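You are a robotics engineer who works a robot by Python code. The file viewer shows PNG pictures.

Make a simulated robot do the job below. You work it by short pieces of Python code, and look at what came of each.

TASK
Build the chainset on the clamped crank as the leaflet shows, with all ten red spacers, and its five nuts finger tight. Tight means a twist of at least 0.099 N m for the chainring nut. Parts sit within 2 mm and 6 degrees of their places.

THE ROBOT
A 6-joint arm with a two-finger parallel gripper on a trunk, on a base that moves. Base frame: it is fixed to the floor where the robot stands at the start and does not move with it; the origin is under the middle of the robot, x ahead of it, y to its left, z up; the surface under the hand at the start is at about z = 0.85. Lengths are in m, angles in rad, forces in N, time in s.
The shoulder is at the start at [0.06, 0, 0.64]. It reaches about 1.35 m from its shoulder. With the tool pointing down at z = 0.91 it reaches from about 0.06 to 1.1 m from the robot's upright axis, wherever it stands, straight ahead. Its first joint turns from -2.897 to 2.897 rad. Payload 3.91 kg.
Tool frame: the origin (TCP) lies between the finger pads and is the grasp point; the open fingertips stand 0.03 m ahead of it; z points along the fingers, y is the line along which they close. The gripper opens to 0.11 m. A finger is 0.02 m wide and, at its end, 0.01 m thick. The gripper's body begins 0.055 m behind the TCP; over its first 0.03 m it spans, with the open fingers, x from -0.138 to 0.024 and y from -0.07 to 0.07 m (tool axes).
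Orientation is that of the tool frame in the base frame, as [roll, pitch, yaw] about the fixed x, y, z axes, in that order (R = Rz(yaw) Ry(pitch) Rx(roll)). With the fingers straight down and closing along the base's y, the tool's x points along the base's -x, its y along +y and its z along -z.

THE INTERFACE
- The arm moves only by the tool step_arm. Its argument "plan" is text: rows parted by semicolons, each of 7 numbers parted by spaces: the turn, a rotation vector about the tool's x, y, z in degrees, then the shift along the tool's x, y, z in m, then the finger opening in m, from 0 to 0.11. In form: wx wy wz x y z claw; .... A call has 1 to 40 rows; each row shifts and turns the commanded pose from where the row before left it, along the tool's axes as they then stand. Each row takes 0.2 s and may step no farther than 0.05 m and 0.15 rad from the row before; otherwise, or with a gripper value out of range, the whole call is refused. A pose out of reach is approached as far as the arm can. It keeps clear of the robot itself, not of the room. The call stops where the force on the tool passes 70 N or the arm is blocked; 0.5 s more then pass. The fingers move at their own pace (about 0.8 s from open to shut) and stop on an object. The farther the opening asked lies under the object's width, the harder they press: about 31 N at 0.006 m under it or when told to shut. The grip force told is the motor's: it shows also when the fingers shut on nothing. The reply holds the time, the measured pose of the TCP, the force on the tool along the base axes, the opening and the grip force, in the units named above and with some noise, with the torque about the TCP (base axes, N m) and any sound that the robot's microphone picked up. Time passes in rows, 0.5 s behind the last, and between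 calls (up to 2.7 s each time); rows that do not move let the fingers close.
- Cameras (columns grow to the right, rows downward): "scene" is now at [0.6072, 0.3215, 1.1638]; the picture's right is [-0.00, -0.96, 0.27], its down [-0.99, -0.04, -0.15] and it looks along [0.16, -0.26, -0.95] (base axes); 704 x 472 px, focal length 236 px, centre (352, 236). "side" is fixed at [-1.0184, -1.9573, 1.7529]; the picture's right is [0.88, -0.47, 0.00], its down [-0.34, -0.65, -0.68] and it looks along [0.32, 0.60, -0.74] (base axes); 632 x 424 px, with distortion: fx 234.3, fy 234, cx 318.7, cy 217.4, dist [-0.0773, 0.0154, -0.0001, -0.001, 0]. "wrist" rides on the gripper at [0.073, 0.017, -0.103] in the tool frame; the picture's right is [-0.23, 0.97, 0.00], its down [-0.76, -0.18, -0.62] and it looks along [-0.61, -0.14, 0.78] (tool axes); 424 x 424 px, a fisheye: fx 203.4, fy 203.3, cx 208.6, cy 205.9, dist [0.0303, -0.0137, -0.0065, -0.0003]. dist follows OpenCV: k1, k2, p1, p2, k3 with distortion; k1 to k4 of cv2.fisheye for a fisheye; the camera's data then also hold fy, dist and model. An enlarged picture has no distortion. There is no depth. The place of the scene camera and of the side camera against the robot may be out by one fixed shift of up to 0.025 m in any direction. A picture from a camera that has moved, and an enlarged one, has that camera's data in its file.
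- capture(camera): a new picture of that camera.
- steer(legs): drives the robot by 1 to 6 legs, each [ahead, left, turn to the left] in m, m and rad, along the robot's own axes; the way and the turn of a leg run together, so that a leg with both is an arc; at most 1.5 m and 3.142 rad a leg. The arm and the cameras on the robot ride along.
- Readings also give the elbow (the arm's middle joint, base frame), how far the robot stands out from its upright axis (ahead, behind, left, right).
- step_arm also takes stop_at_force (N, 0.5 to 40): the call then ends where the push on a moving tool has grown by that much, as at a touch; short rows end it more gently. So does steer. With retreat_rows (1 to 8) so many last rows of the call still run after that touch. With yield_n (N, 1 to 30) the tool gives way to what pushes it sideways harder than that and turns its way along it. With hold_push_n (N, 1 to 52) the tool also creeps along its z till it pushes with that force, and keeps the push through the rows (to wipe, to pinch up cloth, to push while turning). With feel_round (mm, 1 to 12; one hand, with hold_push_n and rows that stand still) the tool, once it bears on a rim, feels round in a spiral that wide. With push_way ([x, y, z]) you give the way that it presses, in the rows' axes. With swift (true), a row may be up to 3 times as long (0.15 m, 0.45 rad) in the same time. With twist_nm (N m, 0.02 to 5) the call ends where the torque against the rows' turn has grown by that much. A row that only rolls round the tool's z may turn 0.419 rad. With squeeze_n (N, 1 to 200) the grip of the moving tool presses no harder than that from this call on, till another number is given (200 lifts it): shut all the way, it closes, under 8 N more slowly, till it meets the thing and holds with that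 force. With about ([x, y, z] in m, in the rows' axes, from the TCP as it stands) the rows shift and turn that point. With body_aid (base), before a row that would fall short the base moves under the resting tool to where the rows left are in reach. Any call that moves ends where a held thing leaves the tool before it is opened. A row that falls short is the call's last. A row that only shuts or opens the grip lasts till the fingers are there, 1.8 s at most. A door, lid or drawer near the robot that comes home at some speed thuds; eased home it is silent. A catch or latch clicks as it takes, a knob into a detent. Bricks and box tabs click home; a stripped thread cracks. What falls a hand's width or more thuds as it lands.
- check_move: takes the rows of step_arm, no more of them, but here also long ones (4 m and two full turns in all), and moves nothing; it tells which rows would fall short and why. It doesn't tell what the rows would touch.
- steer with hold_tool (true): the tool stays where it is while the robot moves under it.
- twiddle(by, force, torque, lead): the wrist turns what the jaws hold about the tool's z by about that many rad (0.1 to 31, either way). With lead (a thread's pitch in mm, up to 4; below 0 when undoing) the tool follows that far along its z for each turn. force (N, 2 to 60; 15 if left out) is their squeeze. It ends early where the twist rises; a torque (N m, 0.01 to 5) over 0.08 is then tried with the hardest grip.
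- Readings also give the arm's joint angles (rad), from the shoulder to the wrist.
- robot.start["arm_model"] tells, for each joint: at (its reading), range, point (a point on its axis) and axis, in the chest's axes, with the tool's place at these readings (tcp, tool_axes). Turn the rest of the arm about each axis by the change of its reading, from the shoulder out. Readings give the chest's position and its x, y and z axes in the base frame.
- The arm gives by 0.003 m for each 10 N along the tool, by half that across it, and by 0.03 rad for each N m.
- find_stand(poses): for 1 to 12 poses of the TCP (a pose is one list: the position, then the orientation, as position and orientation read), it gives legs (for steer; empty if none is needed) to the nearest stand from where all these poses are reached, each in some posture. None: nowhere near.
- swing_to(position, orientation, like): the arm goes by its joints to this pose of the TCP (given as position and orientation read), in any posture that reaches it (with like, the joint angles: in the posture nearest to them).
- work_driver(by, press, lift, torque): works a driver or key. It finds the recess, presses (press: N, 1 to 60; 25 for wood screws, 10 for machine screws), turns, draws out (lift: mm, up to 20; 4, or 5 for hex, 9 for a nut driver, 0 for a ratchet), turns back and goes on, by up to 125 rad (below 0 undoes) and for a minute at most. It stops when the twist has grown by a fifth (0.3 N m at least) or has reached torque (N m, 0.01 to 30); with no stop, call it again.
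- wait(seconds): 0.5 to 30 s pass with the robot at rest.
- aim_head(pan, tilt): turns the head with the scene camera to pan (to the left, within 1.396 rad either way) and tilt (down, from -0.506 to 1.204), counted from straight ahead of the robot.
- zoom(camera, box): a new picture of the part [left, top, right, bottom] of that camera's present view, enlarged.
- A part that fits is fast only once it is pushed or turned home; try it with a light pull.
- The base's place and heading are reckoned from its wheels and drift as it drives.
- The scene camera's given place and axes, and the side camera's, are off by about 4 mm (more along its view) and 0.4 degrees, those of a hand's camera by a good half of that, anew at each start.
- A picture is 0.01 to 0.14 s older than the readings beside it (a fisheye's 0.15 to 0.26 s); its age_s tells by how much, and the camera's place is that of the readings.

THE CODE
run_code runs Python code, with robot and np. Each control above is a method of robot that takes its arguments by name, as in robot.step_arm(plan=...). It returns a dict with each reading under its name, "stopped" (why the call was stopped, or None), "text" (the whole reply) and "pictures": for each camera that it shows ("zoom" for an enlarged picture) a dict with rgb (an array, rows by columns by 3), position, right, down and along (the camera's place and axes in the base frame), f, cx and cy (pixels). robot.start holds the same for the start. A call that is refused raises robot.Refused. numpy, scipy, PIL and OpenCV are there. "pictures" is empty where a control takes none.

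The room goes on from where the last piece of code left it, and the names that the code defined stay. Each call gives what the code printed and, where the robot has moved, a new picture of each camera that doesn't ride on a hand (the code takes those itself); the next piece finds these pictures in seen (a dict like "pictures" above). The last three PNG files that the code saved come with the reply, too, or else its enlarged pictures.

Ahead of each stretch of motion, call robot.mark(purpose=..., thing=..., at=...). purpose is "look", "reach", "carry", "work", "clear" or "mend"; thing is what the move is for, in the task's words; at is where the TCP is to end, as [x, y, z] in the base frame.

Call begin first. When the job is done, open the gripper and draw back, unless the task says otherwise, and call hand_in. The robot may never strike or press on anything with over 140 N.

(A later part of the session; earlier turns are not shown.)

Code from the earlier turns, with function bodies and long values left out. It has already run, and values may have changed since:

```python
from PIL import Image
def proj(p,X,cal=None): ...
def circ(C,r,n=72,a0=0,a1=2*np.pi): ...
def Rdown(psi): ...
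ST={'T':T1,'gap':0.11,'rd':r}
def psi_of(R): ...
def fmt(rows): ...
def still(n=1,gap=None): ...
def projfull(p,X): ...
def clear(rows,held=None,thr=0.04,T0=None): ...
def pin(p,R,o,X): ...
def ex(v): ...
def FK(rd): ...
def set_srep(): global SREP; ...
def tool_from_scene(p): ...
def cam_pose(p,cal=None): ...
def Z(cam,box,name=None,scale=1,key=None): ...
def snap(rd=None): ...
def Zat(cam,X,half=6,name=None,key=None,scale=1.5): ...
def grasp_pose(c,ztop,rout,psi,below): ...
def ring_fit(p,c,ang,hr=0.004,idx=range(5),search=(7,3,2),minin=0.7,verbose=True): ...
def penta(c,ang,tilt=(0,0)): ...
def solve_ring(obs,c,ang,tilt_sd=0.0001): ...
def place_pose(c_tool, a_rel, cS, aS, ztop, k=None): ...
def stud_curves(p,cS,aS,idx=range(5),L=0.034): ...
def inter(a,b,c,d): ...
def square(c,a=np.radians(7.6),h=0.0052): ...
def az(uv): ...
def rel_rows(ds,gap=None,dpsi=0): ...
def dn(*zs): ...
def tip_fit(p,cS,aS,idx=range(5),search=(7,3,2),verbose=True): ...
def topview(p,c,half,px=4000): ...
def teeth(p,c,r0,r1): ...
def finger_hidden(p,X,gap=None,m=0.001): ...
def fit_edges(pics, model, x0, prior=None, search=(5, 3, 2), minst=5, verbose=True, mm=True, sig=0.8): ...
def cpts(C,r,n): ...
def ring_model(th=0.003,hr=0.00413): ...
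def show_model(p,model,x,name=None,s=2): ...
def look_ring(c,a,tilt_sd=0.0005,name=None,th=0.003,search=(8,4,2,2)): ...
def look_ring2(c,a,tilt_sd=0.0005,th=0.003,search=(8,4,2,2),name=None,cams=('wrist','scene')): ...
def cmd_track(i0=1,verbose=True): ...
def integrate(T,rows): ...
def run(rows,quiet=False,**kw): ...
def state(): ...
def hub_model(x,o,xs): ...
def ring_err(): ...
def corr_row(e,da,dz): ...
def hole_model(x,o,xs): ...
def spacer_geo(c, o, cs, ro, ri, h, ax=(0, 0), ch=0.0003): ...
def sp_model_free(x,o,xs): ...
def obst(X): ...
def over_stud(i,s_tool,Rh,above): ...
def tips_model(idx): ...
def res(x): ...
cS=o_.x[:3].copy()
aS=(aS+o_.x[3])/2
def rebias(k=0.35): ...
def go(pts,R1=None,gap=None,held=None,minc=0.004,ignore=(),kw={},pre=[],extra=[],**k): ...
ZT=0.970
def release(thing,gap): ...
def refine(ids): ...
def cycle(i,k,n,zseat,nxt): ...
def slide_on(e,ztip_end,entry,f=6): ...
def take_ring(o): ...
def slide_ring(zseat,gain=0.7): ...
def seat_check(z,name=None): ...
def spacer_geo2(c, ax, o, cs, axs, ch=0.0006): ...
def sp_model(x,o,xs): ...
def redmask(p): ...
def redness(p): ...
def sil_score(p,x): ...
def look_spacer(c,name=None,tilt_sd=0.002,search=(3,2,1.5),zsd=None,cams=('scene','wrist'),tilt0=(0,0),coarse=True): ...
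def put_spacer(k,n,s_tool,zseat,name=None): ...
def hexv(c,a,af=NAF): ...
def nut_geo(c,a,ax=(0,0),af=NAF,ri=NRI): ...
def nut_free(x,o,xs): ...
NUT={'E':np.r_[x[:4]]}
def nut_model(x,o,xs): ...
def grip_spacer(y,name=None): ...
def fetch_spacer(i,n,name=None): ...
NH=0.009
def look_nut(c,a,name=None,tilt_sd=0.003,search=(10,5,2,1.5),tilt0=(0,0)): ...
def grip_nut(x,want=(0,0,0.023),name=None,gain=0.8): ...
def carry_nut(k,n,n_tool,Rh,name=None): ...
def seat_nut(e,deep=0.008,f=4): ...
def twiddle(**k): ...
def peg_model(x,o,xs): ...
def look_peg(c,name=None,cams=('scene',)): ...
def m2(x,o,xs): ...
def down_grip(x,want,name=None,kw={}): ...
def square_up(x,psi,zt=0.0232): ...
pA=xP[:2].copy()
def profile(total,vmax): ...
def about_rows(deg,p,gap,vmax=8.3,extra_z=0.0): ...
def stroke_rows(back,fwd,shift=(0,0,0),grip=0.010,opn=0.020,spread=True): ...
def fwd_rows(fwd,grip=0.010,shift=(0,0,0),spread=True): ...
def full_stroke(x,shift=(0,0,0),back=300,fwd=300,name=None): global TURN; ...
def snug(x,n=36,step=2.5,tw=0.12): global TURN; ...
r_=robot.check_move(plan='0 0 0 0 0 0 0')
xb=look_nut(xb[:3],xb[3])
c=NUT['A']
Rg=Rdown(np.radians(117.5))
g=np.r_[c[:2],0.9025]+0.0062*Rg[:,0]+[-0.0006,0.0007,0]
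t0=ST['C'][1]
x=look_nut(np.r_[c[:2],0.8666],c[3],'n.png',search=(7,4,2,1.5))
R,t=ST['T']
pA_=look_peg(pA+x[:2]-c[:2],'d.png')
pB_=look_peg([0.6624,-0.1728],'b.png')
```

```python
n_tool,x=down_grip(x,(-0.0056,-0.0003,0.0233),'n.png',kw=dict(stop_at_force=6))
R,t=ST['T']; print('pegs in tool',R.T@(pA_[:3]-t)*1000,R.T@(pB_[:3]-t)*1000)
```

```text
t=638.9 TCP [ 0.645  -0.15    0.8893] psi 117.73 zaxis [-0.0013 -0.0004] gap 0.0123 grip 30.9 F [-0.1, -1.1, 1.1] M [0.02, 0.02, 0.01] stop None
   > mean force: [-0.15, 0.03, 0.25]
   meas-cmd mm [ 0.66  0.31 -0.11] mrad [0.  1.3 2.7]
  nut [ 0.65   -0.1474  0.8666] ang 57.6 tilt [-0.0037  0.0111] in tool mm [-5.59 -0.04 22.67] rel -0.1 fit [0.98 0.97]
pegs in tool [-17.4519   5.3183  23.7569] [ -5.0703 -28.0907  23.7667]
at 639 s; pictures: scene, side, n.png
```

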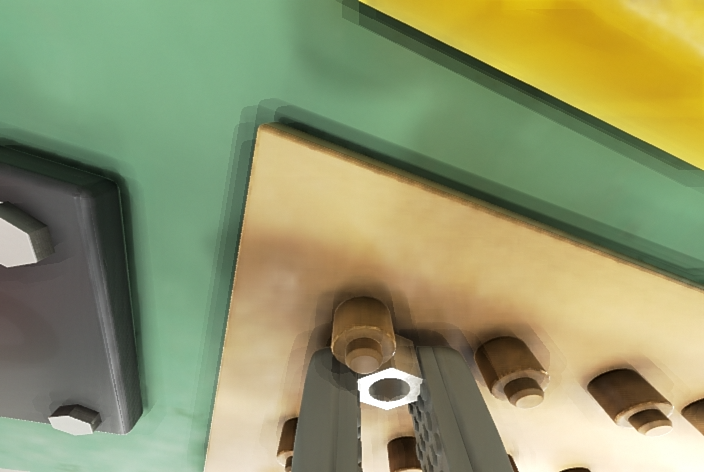

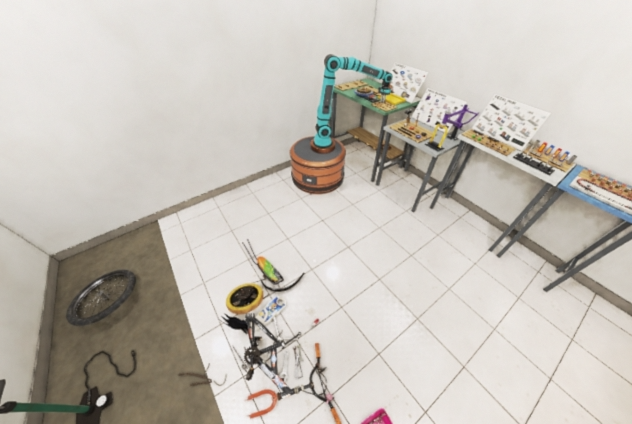

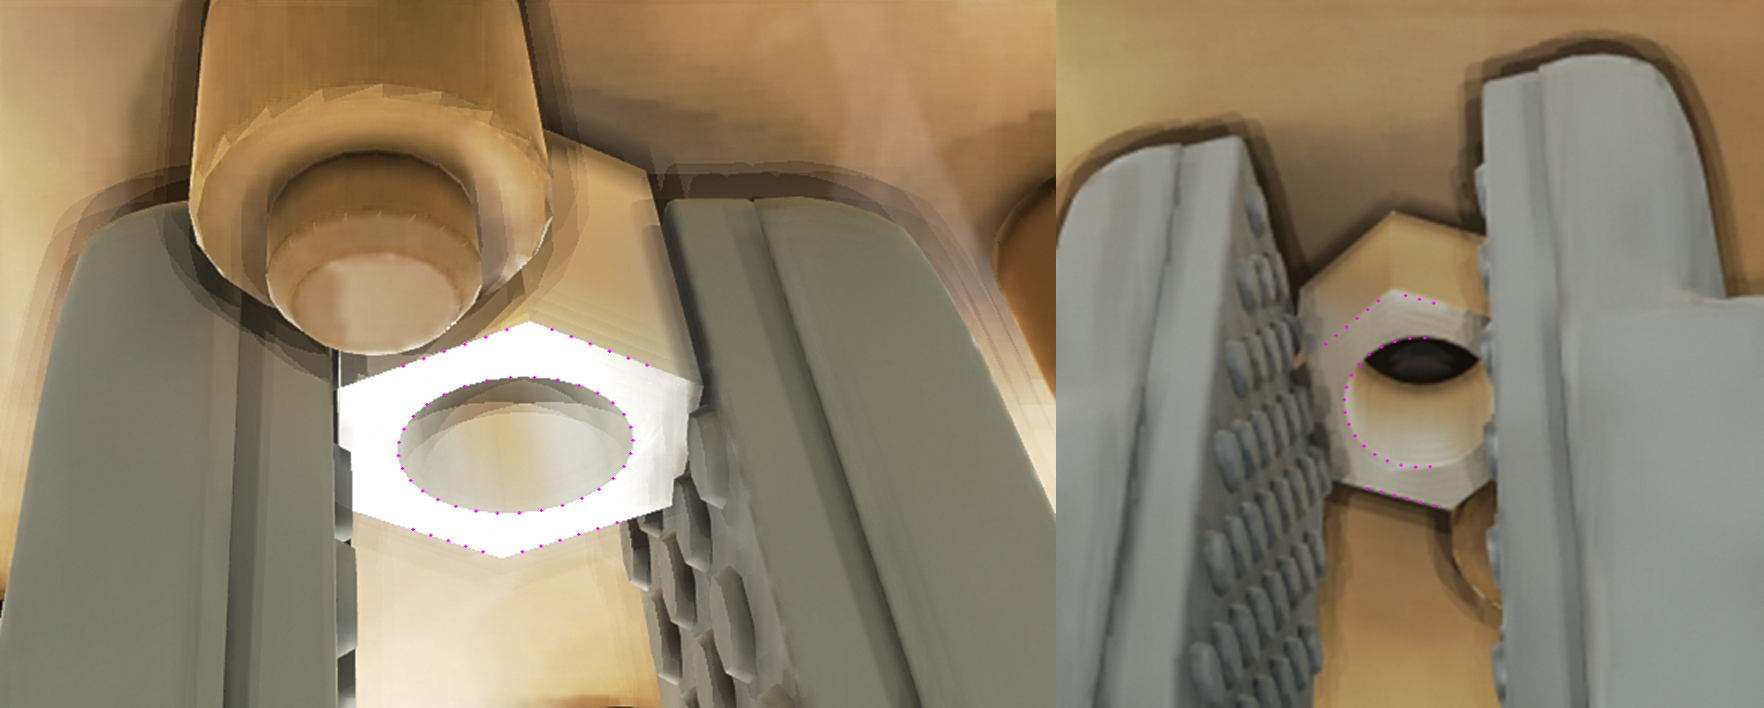

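```python
t=ST['C'][1]; Rh=Rdown(np.radians(117.6)); h=np.r_[penta(cS,aS)[1][:2],cS[2]+0.0035+NH]-Rh@n_tool
robot.mark(purpose='carry',thing='chainring nut 5 onto a stud',at=[float(h[0]),float(h[1]),float(h[2]-0.005)])
go([[t[0]-0.006,t[1]-0.007,ZT+0.002],[h[0],h[1],ZT+0.003],h],Rh,blend=[0.05,0.011],rot=(0.2,0.8),extra=still(1),minc=0.002)
R,t=ST['T']; x=look_nut(t+R@n_tool,psi_of(R),'n.png',tilt_sd=0.03,search=(4,2,1.5))
e=penta(cS,aS)[1]-(x[:3]-[0,0,NH]); print('  offset mm',np.round(e*1000,2)); n_tool=R.T@(x[:3]-t)
```

```text
rows 14 clearance: {'fingers-table': (0.005, 0), 'fingers-studs': (0.006, 13)}
t=642.7 TCP [0.5819 0.1403 0.9597] psi 117.73 zaxis [-0.0015 -0.0015] gap 0.0123 grip 30.8 F [0.3, -0.2, 0.3] M [-0.01, 0.01, 0.0] stop None
   meas-cmd mm [0.43 0.84 0.08] mrad [-1.5  1.5  2.3]
  nut [0.5869 0.1428 0.937 ] ang 57.2 tilt [-0.0056  0.0108] in tool mm [-5.62 -0.04 22.68] rel -0.6 fit [0.98 0.97]
  offset mm [-0.38 -0.8  -3.57]
at 643 s; pictures: scene, side, n.png
```

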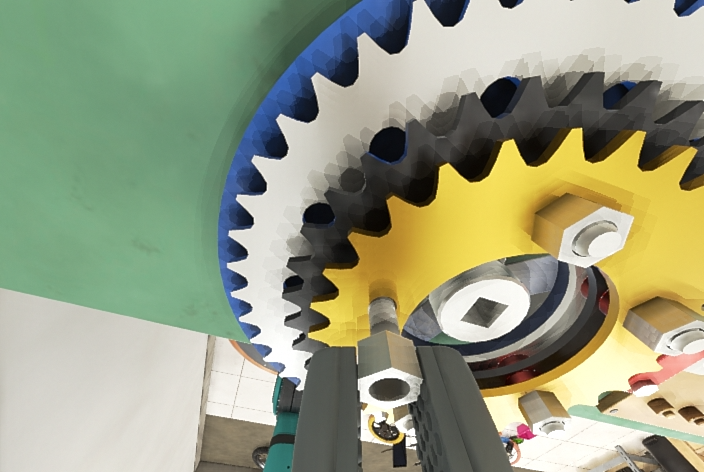

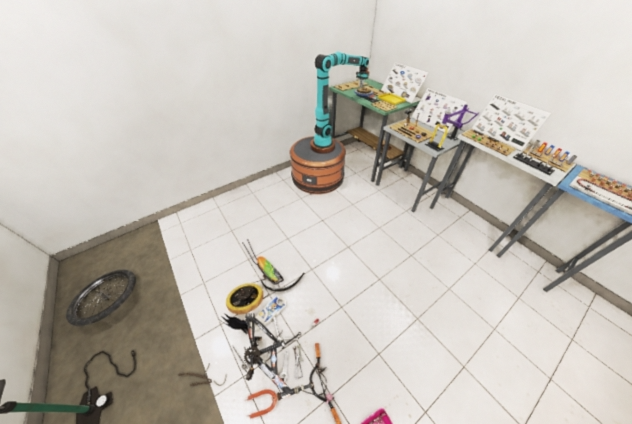

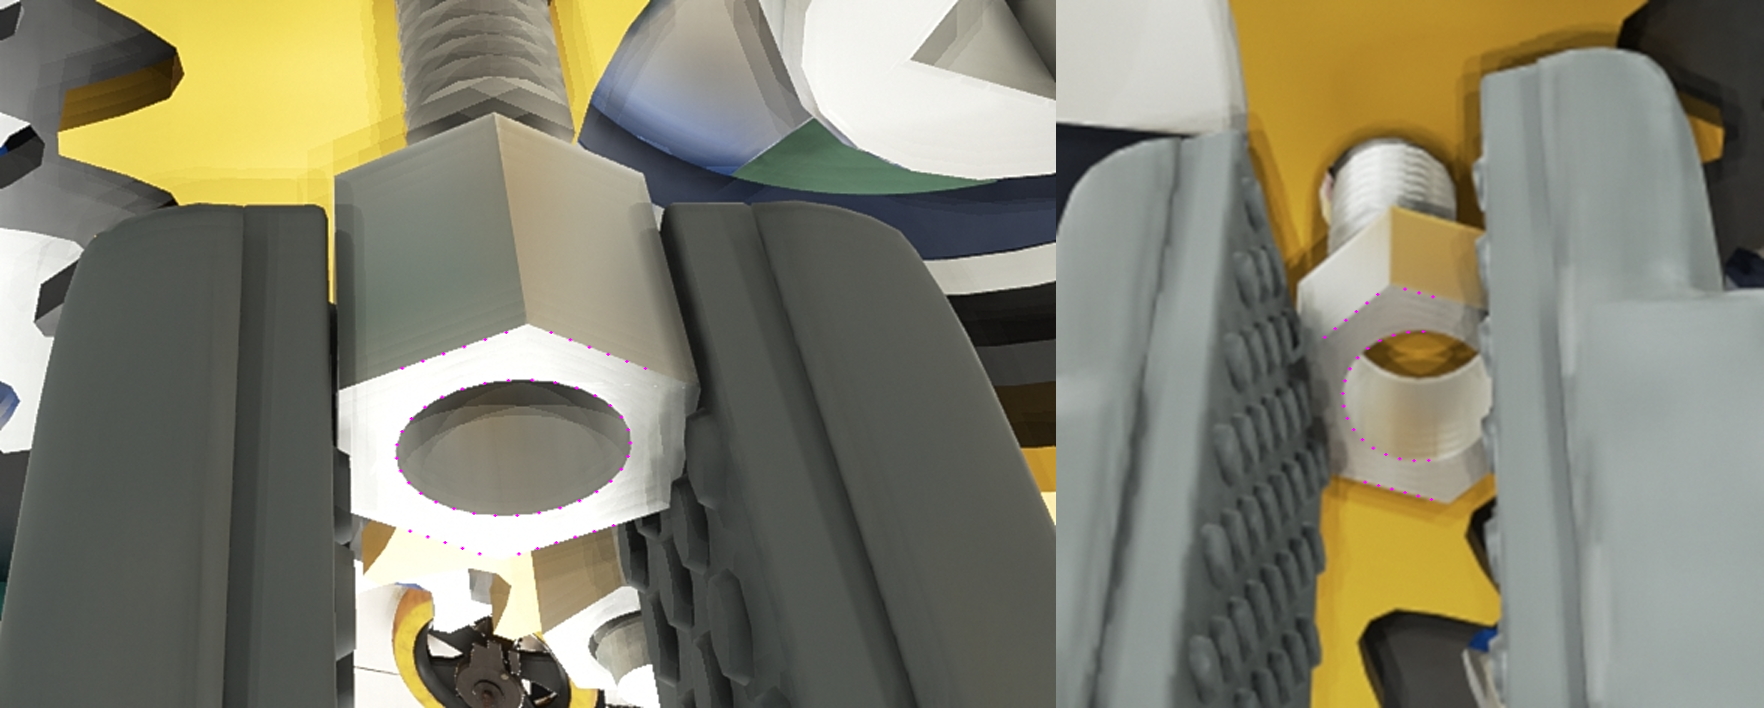

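```python
rd=seat_nut(e*np.array([0.6,0.6,1]))
R,t=ST['T']; x=look_nut(t+R@n_tool,psi_of(R),'n.png',tilt_sd=0.03,search=(4,2,1.5))
print('bottom',x[2]-NH,'off',(penta(cS,aS)[1]-x[:3])[:2]*1000); print(rd['joint angles'])
```

```text
t=645.2 TCP [0.5817 0.1393 0.9503] psi 117.72 zaxis [-0.0008 -0.0016] gap 0.0123 grip 31.1 F [0.3, -0.2, 1.7] M [0.0, -0.03, 0.03] stop stopped in row 10: the force on the tool changed by as much as was asked; the commanded pose now lies on the row's line, as far along as the tool got
   > stopped in row 10: the force on the tool changed by as much as was asked; the commanded pose now lies on the row's line, as far along as the tool got
   meas-cmd mm [0. 0. 0.] mrad [0. 0. 0.]
  nut [0.5867 0.1419 0.9273] ang 57.0 tilt [-0.0026  0.0013] in tool mm [-5.66 -0.03 23.01] rel -0.7 fit [1.   0.97]
bottom 0.9182671369518642 off [-0.2288  0.1666]
[-0.262, -0.089, 0.0, 1.885, -0.002, 1.344, -0.222]
at 645 s; pictures: scene, side, n.png
```

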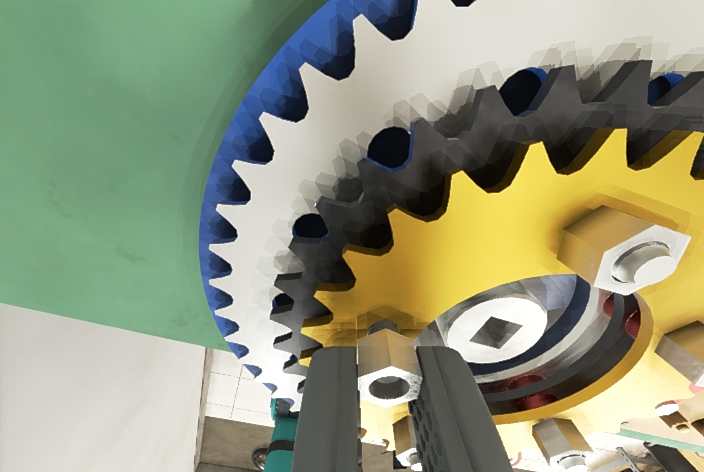

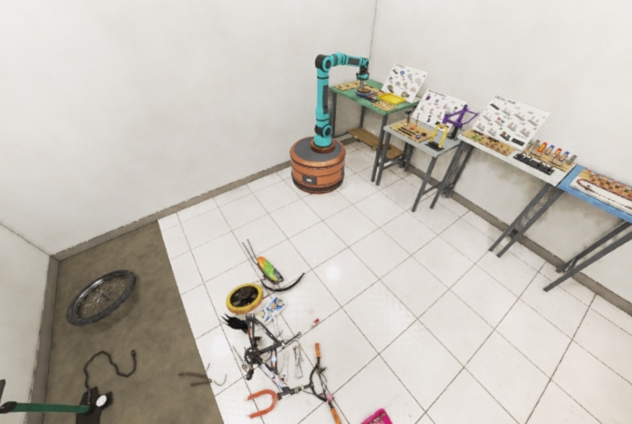

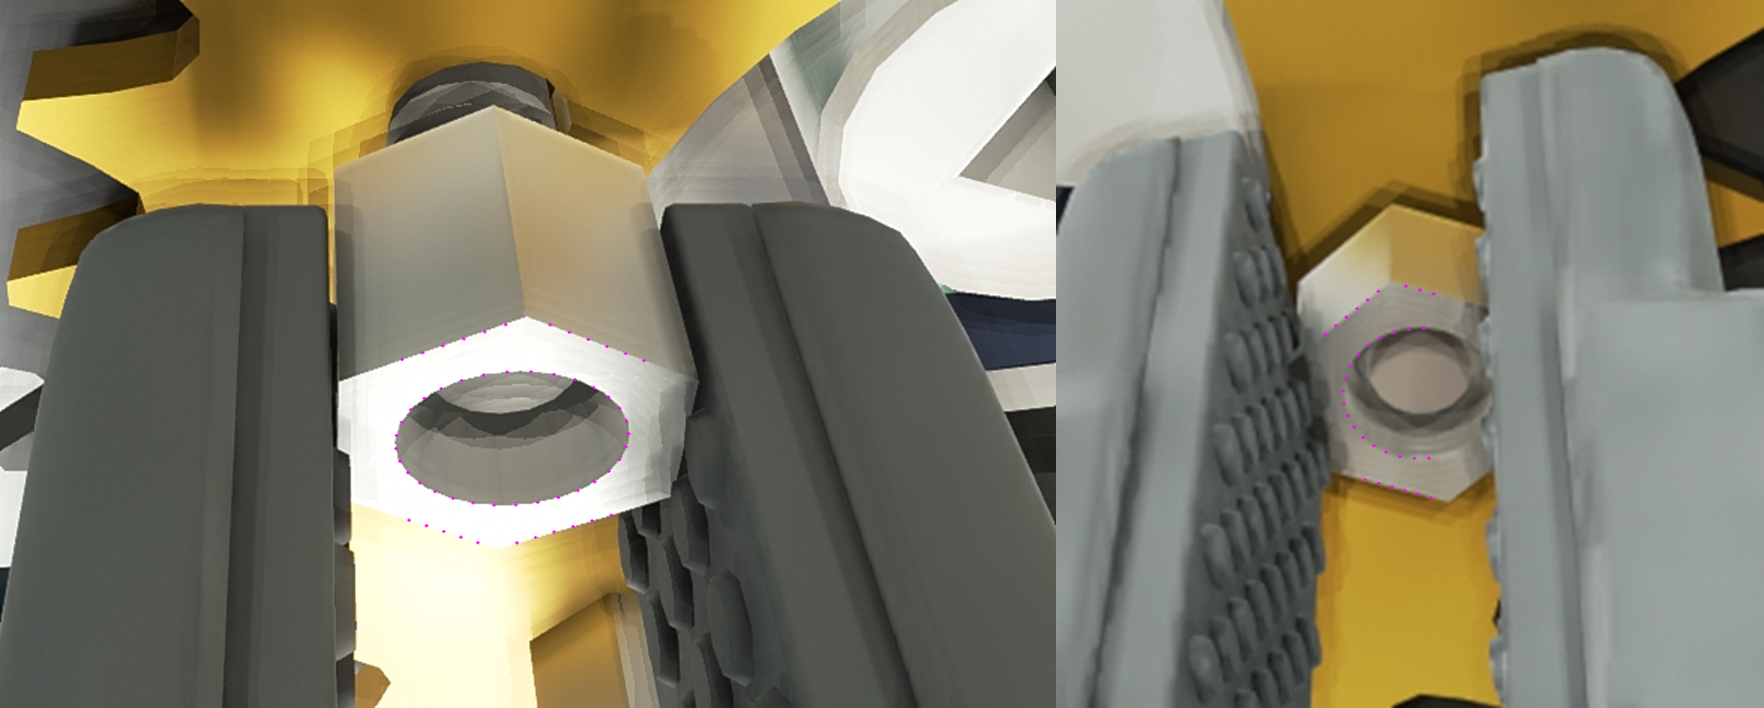

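```python
R,t=ST['T']; n_tool=R.T@(x[:3]-t); Z0=float(x[2])-0.00003
robot.mark(purpose='work',thing='chainring nut 5 finger tight',at=[float(x[0]),float(x[1]),0.9455])
rows=about_rows(160,n_tool,0.0,extra_z=0.0002); b=clear(rows,thr=0.1,T0=ST['C']); assert 'every row is in reach' in robot.check_move(plan=fmt(rows))['text']
rd=run(rows,twist_nm=0.15); assert not rd['stopped']; TURN=160; print(rd['joint angles'])
R,t=ST['T']; x=look_nut(t+R@n_tool,psi_of(R),'n.png',search=(5,3,2,1.5)); print('top %.5f exp %.5f'%(x[2],Z0-0.00125*TURN/360))
assert abs(x[2]-(Z0-0.00125*TURN/360))<0.0003
n_tool=R.T@(x[:3]-t); sh_=(n_tool[0],n_tool[1],n_tool[2]-0.0236)
rows=stroke_rows(300,300,sh_); b=clear(rows,thr=0.1,T0=ST['C']); assert 'every row is in reach' in robot.check_move(plan=fmt(rows))['text']
assert all(v[0]>0.02 for k,v in b.items() if k!=('fingers','studs'))
x=full_stroke(x,shift=sh_,name='n.png')
```

```text
rows 22 clearance: {'fingers-table': (0.062, 21), 'fingers-studs': (-0.004, 21), 'fingers-disc': (0.021, 21), 'body-studs': (0.07, 21), 'body-disc': (0.096, 21), 'wcam-studs': (0.095, 21), 'head-studs': (0.056, 21), 'head-tray': (0.098, 12), 'head-disc': (0.081, 21), 'head-clamp': (0.088, 18)}
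t=650.0 TCP [0.5895 0.1458 0.9497] psi -42.46 zaxis [-0.0004 -0.0022] gap 0.0123 grip 31.4 F [-3.1, -3.3, -1.7] M [-0.07, 0.18, 0.03] stop None
   meas-cmd mm [-1.12 -0.24  0.25] mrad [-0.6 -0.4 -3.2]
[-0.271, -0.072, 0.0, 1.869, -0.002, 1.344, 2.581]
  nut [0.5857 0.1416 0.9267] ang 17.7 tilt [ 0.0002 -0.0004] in tool mm [-5.7   0.02 23.02] rel 0.2 fit [0.91 0.94]
top 0.92671 exp 0.92668
rows 33 clearance: {'fingers-table': (0.062, 32), 'fingers-studs': (-0.005, 32), 'fingers-disc': (0.02, 32), 'body-studs': (0.07, 32), 'body-disc': (0.095, 32), 'wcam-studs': (0.095, 32), 'head-studs': (0.055, 32), 'head-tray': (0.097, 28), 'head-disc': (0.081, 32), 'head-clamp': (0.087, 30)}
t=658.5 TCP [0.5862 0.142  0.9494] psi -42.19 zaxis [-0.0016  0.0022] gap 0.0124 grip 12.7 F [-2.9, 1.3, 0.4] M [0.01, 0.01, 0.04] stop None
   meas-cmd mm [-0.6   0.12  0.42] mrad [3.8 0.8 1.6]
  nut [0.5857 0.1416 0.9256] ang 17.7 tilt [0.0001 0.0004] in tool mm [-0.62 -0.01 23.79] rel -0.1 fit [0.79 0.86]
  turn 460 top 0.92565 expected 0.92564 j7 2.569
at 658 s; pictures: scene, side, n.png
```

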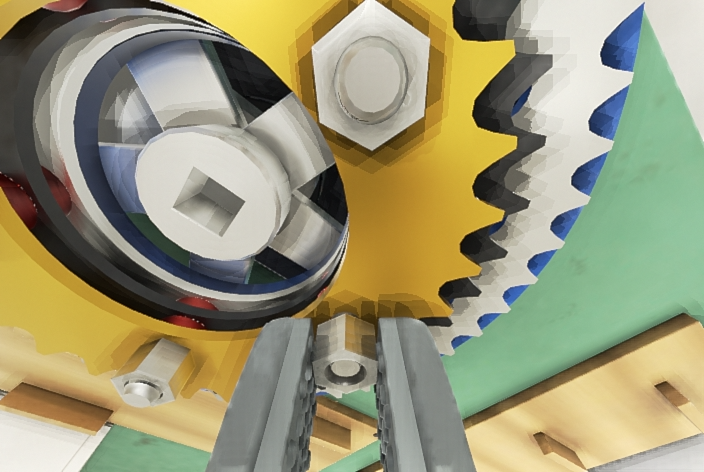

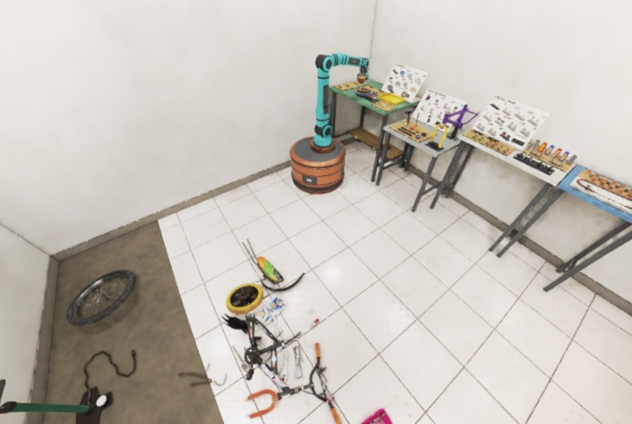

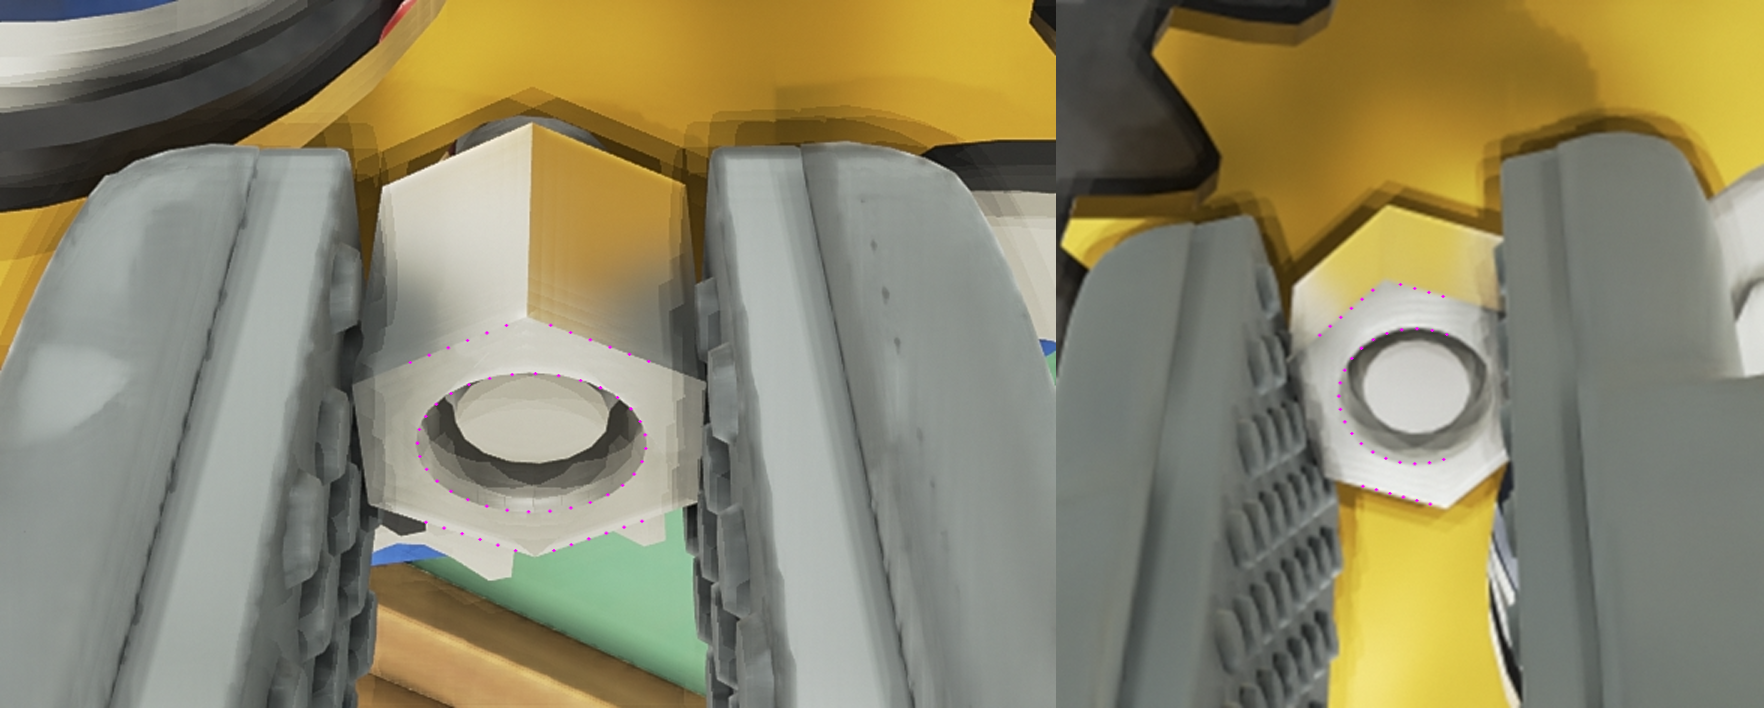

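```python
for i in range(3): x=full_stroke(x)
R,t=ST['T']; n_tool=R.T@(x[:3]-t)
x=full_stroke(x,shift=(0,0,min(0,n_tool[2]-0.0232)),back=120,fwd=76)
x,rd=snug(x,n=20,step=2.5,tw=0.17)
```

```text
t=666.0 TCP [0.5861 0.1419 0.948 ] psi -42.29 zaxis [-0.0006  0.0017] gap 0.0124 grip 12.2 F [-2.2, 0.9, 1.1] M [0.03, 0.01, 0.0] stop None
   meas-cmd mm [-0.72  0.05 -0.02] mrad [ 3.3 -0.2 -0.2]
  nut [0.5858 0.1416 0.9246] ang 17.7 tilt [0.0002 0.    ] in tool mm [-0.47 -0.01 23.38] rel 0.0 fit [0.98 0.97]
  turn 760 top 0.92458 expected 0.92460 j7 2.571
t=674.0 TCP [0.5864 0.1422 0.947 ] psi -42.29 zaxis [-0.0007  0.0025] gap 0.0124 grip 12.3 F [-1.8, 1.4, 0.0] M [-0.05, 0.01, 0.04] stop None
   meas-cmd mm [-0.42  0.37  0.05] mrad [ 4.1 -0.1 -0.1]
  nut [0.5857 0.1416 0.9235] ang 17.5 tilt [-0.0001  0.0003] in tool mm [-0.92 -0.01 23.46] rel -0.2 fit [0.89 0.92]
  turn 1060 top 0.92353 expected 0.92356 j7 2.571
t=681.8 TCP [0.5865 0.1424 0.9457] psi -42.52 zaxis [0.0013 0.0008] gap 0.0124 grip 12.2 F [-0.7, 0.7, 0.4] M [0.05, 0.04, -0.03] stop None
   meas-cmd mm [-0.34  0.51 -0.21] mrad [ 2.3 -2.  -4.1]
  nut [0.5858 0.1416 0.9225] ang 17.3 tilt [0.0002 0.0001] in tool mm [-1.09  0.01 23.19] rel -0.2 fit [0.7  0.84]
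  turn 1360 top 0.92249 expected 0.92251 j7 2.576
t=686.5 TCP [0.5862 0.1405 0.9451] psi 1.43 zaxis [-0.0038 -0.0052] gap 0.0124 grip 12.3 F [-4.2, -5.0, -0.3] M [-0.08, 0.08, 0.02] stop None
   meas-cmd mm [-0.66 -1.39 -0.58] mrad [-3.7  3.  -5. ]
  nut [0.586  0.1413 0.9222] ang 1.1 tilt [0.001  0.0004] in tool mm [ 1.   -0.04 22.82] rel -0.3 fit [0.8  0.76]
  turn 1436 top 0.92223 expected 0.92225 j7 1.812
t=691.3 TCP [0.5855 0.1412 0.945 ] psi -36.73 zaxis [-0.0047 -0.0025] gap 0.0121 grip 31.3 F [0.1, -1.2, 1.4] M [-0.03, 0.01, 0.0] stop stopped in row 16: the torque grew by the amount asked; the commanded pose is now the measured one
   > stopped in row 16: the torque grew by the amount asked; the commanded pose is now the measured one
   meas-cmd mm [0. 0. 0.] mrad [0. 0. 0.]
  nut [0.5858 0.1416 0.9221] ang 25.2 tilt [ 0.0004 -0.0005] in tool mm [ 0.61  0.03 22.85] rel 2.0 fit [0.66 0.77]
  turned 38.2 total 1474.2 top 0.92212
at 691 s; pictures: scene, side, n.png
```

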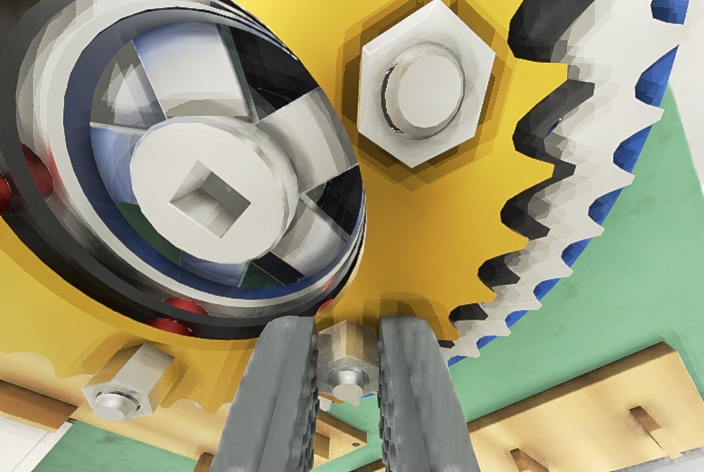

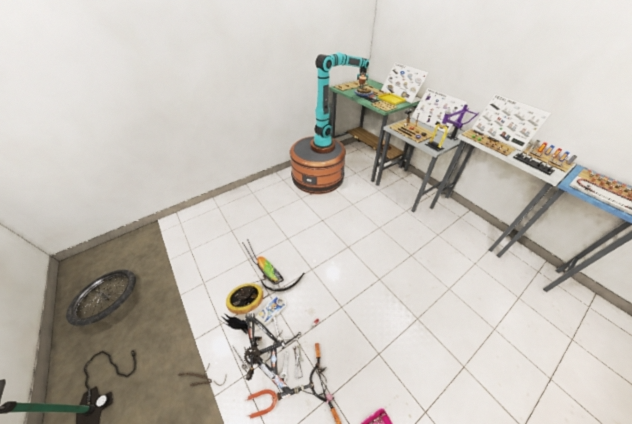

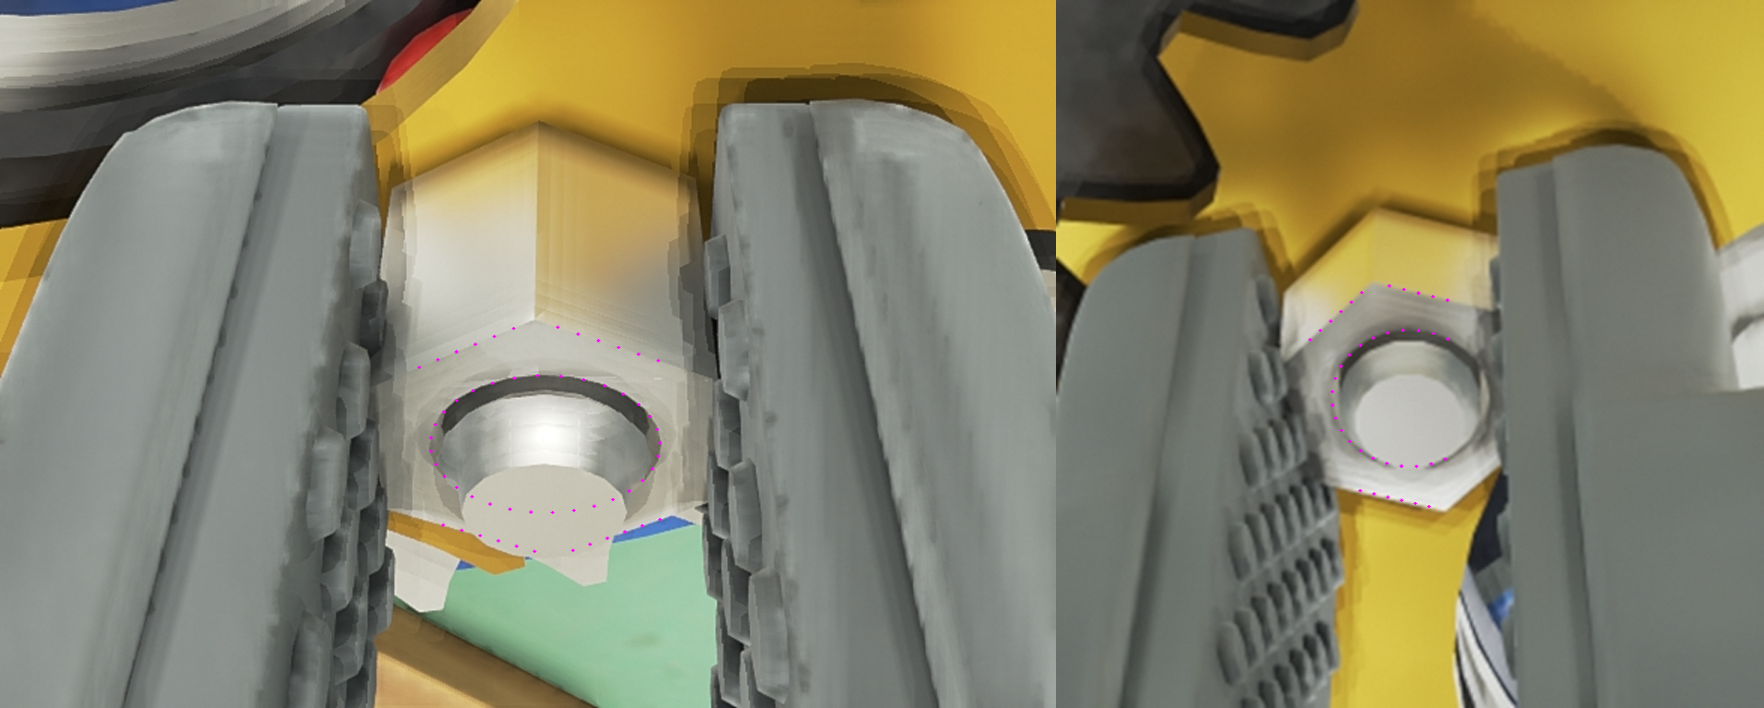

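```python
rd=run([np.r_[0,0,1.5,0,0,0,0.0] for _ in range(2)]+still(1,0.0))
xb=look_nut(x[:3],x[3])
```

```text
t=692.1 TCP [0.5855 0.1412 0.945 ] psi -39.14 zaxis [-0.0058 -0.0039] gap 0.0121 grip 30.9 F [1.4, -0.6, 0.3] M [0.0, -0.03, 0.17] stop None
   meas-cmd mm [-0.02  0.07  0.01] mrad [-1.3  1.1 10.3]
  nut [0.5857 0.1416 0.9221] ang 23.0 tilt [ 0.0003 -0.0003] in tool mm [ 0.56  0.02 22.85] rel 2.1 fit [0.7  0.72]
at 692 s; pictures: scene, side, 931_zoom.png, 932_zoom.png
```

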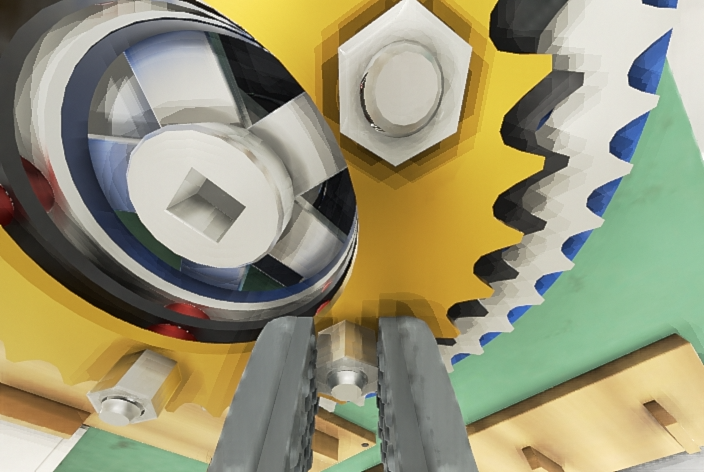

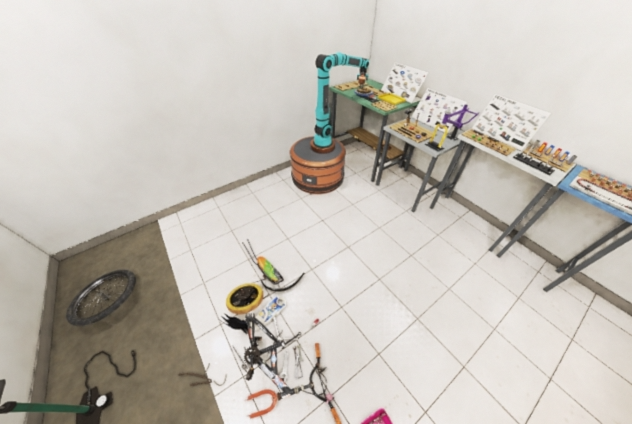

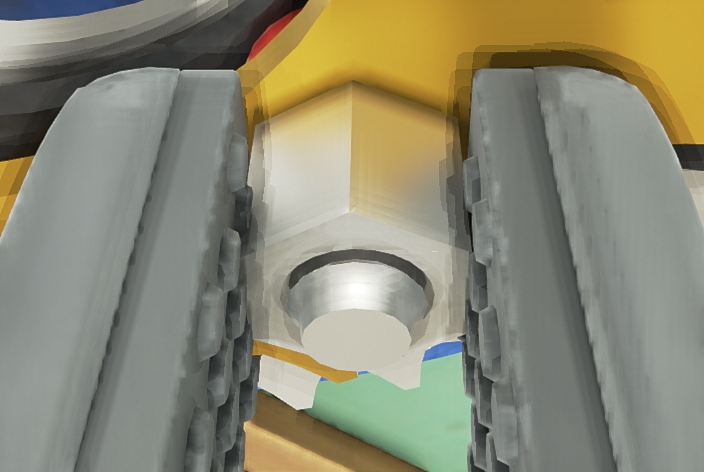

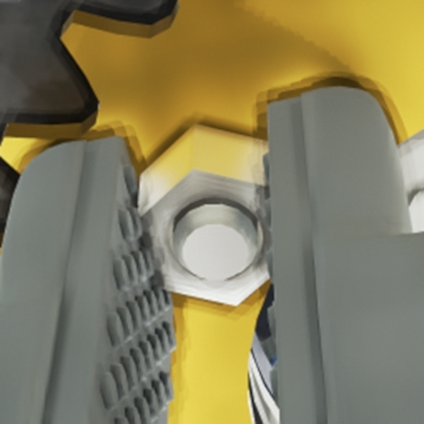

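```python
rd=run([np.r_[0,0,1.5,0,0,0,0.0] for _ in range(3)]+still(1,0.0),twist_nm=0.12)
xb=look_nut(xb[:3],psi_of(ST['T'][0]))
# other nuts in view, without moving
for k,a in ((2,20.8),(0,10.6),(3,16.8),(4,11.5)):
    c=np.r_[penta(cS,aS)[k][:2],0.9221]; print(k,proj(ST['s'],c[None]),projfull(ST['w'],c[None]))
```

```text
t=693.1 TCP [0.5854 0.1414 0.945 ] psi -43.36 zaxis [-0.0035 -0.0055] gap 0.0122 grip 31.4 F [2.0, -1.5, 0.7] M [-0.08, -0.05, 0.28] stop None
   meas-cmd mm [-0.04  0.19  0.02] mrad [-3.  -1.1 15.2]
  nut [0.5858 0.1416 0.9222] ang 19.6 tilt [ 0.0005 -0.0001] in tool mm [ 0.55  0.02 22.83] rel 2.9 fit [0.7  0.84]
2 [[359.0063  98.6621]] [[216.5563 223.3289]]
0 [[133.2901 416.3622]] [[271.3779 144.885 ]]
3 [[-317.9534 -201.057 ]] [[270.1247 228.3955]]
4 [[-177.8605  265.7761]] [[305.7005 188.0919]]
at 693 s; pictures: scene, side, 937_zoom.png, 938_zoom.png
```

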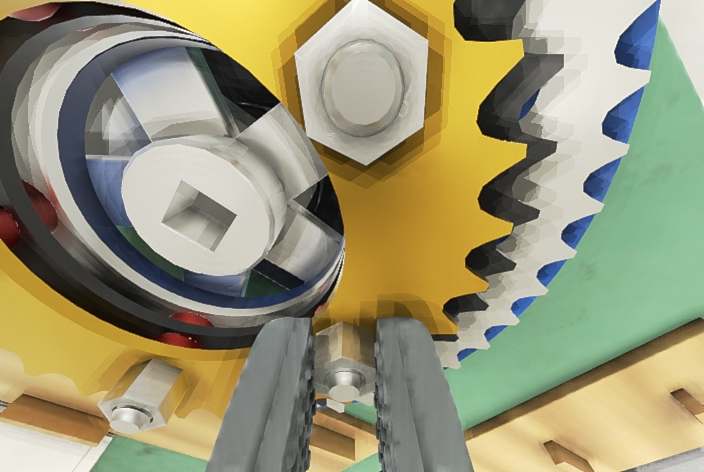

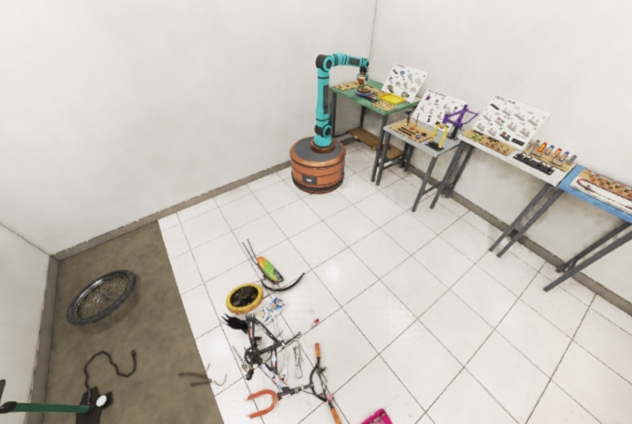

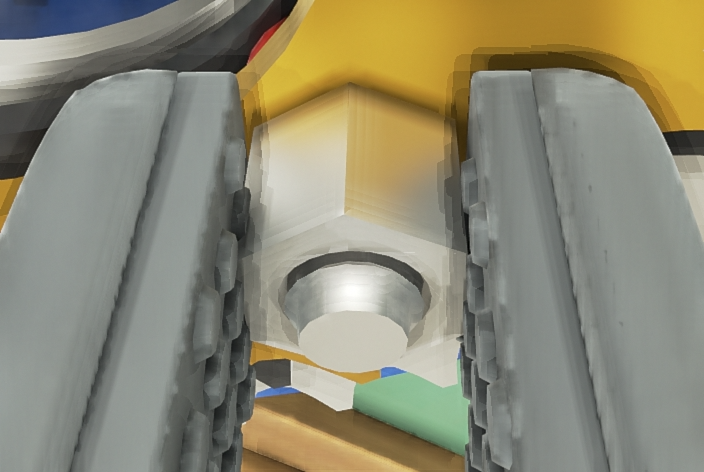

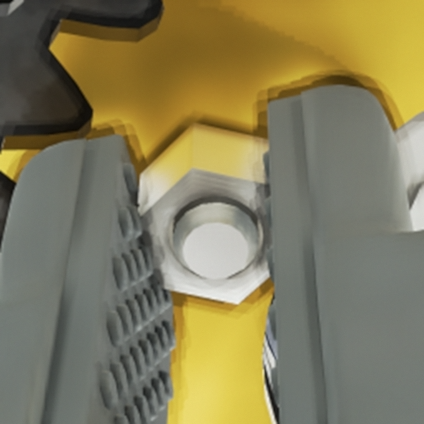

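```python
t0=ST['C'][1]; g=np.array([t0[0]-0.005,t0[1]-0.005,1.07])
robot.mark(purpose='clear',thing='the finished chainset',at=[float(v) for v in g])
rd=go([[t0[0],t0[1],0.99],g],None,gap=0.07,gap_at=0.25,blend=[0.02],pre=still(1,0.021),extra=still(1,0.07))
snap()
p1=Zat('scene',circ(np.r_[cS[:2],0.895],0.112,24),4,'f1.png',scale=2)
p2=Zat('wrist',circ(np.r_[cS[:2],0.895],0.112,24),4,'f2.png',scale=2)
Image.fromarray(ST['w']['rgb']).resize((848,848)).save('w.png')
```

```text
rows 7 clearance: {'fingers-studs': (-0.006, 0)}
t=695.5 TCP [0.5805 0.1368 1.07  ] psi -43.98 zaxis [-0.0058 -0.0067] gap 0.0698 grip 0.0 F [-0.4, -0.7, 0.5] M [0.01, -0.01, -0.02] stop None
   meas-cmd mm [ 0.03  0.59 -0.04] mrad [-4.2  1.2  4.4]
at 696 s; pictures: scene, side, f1.png, f2.png, w.png
```

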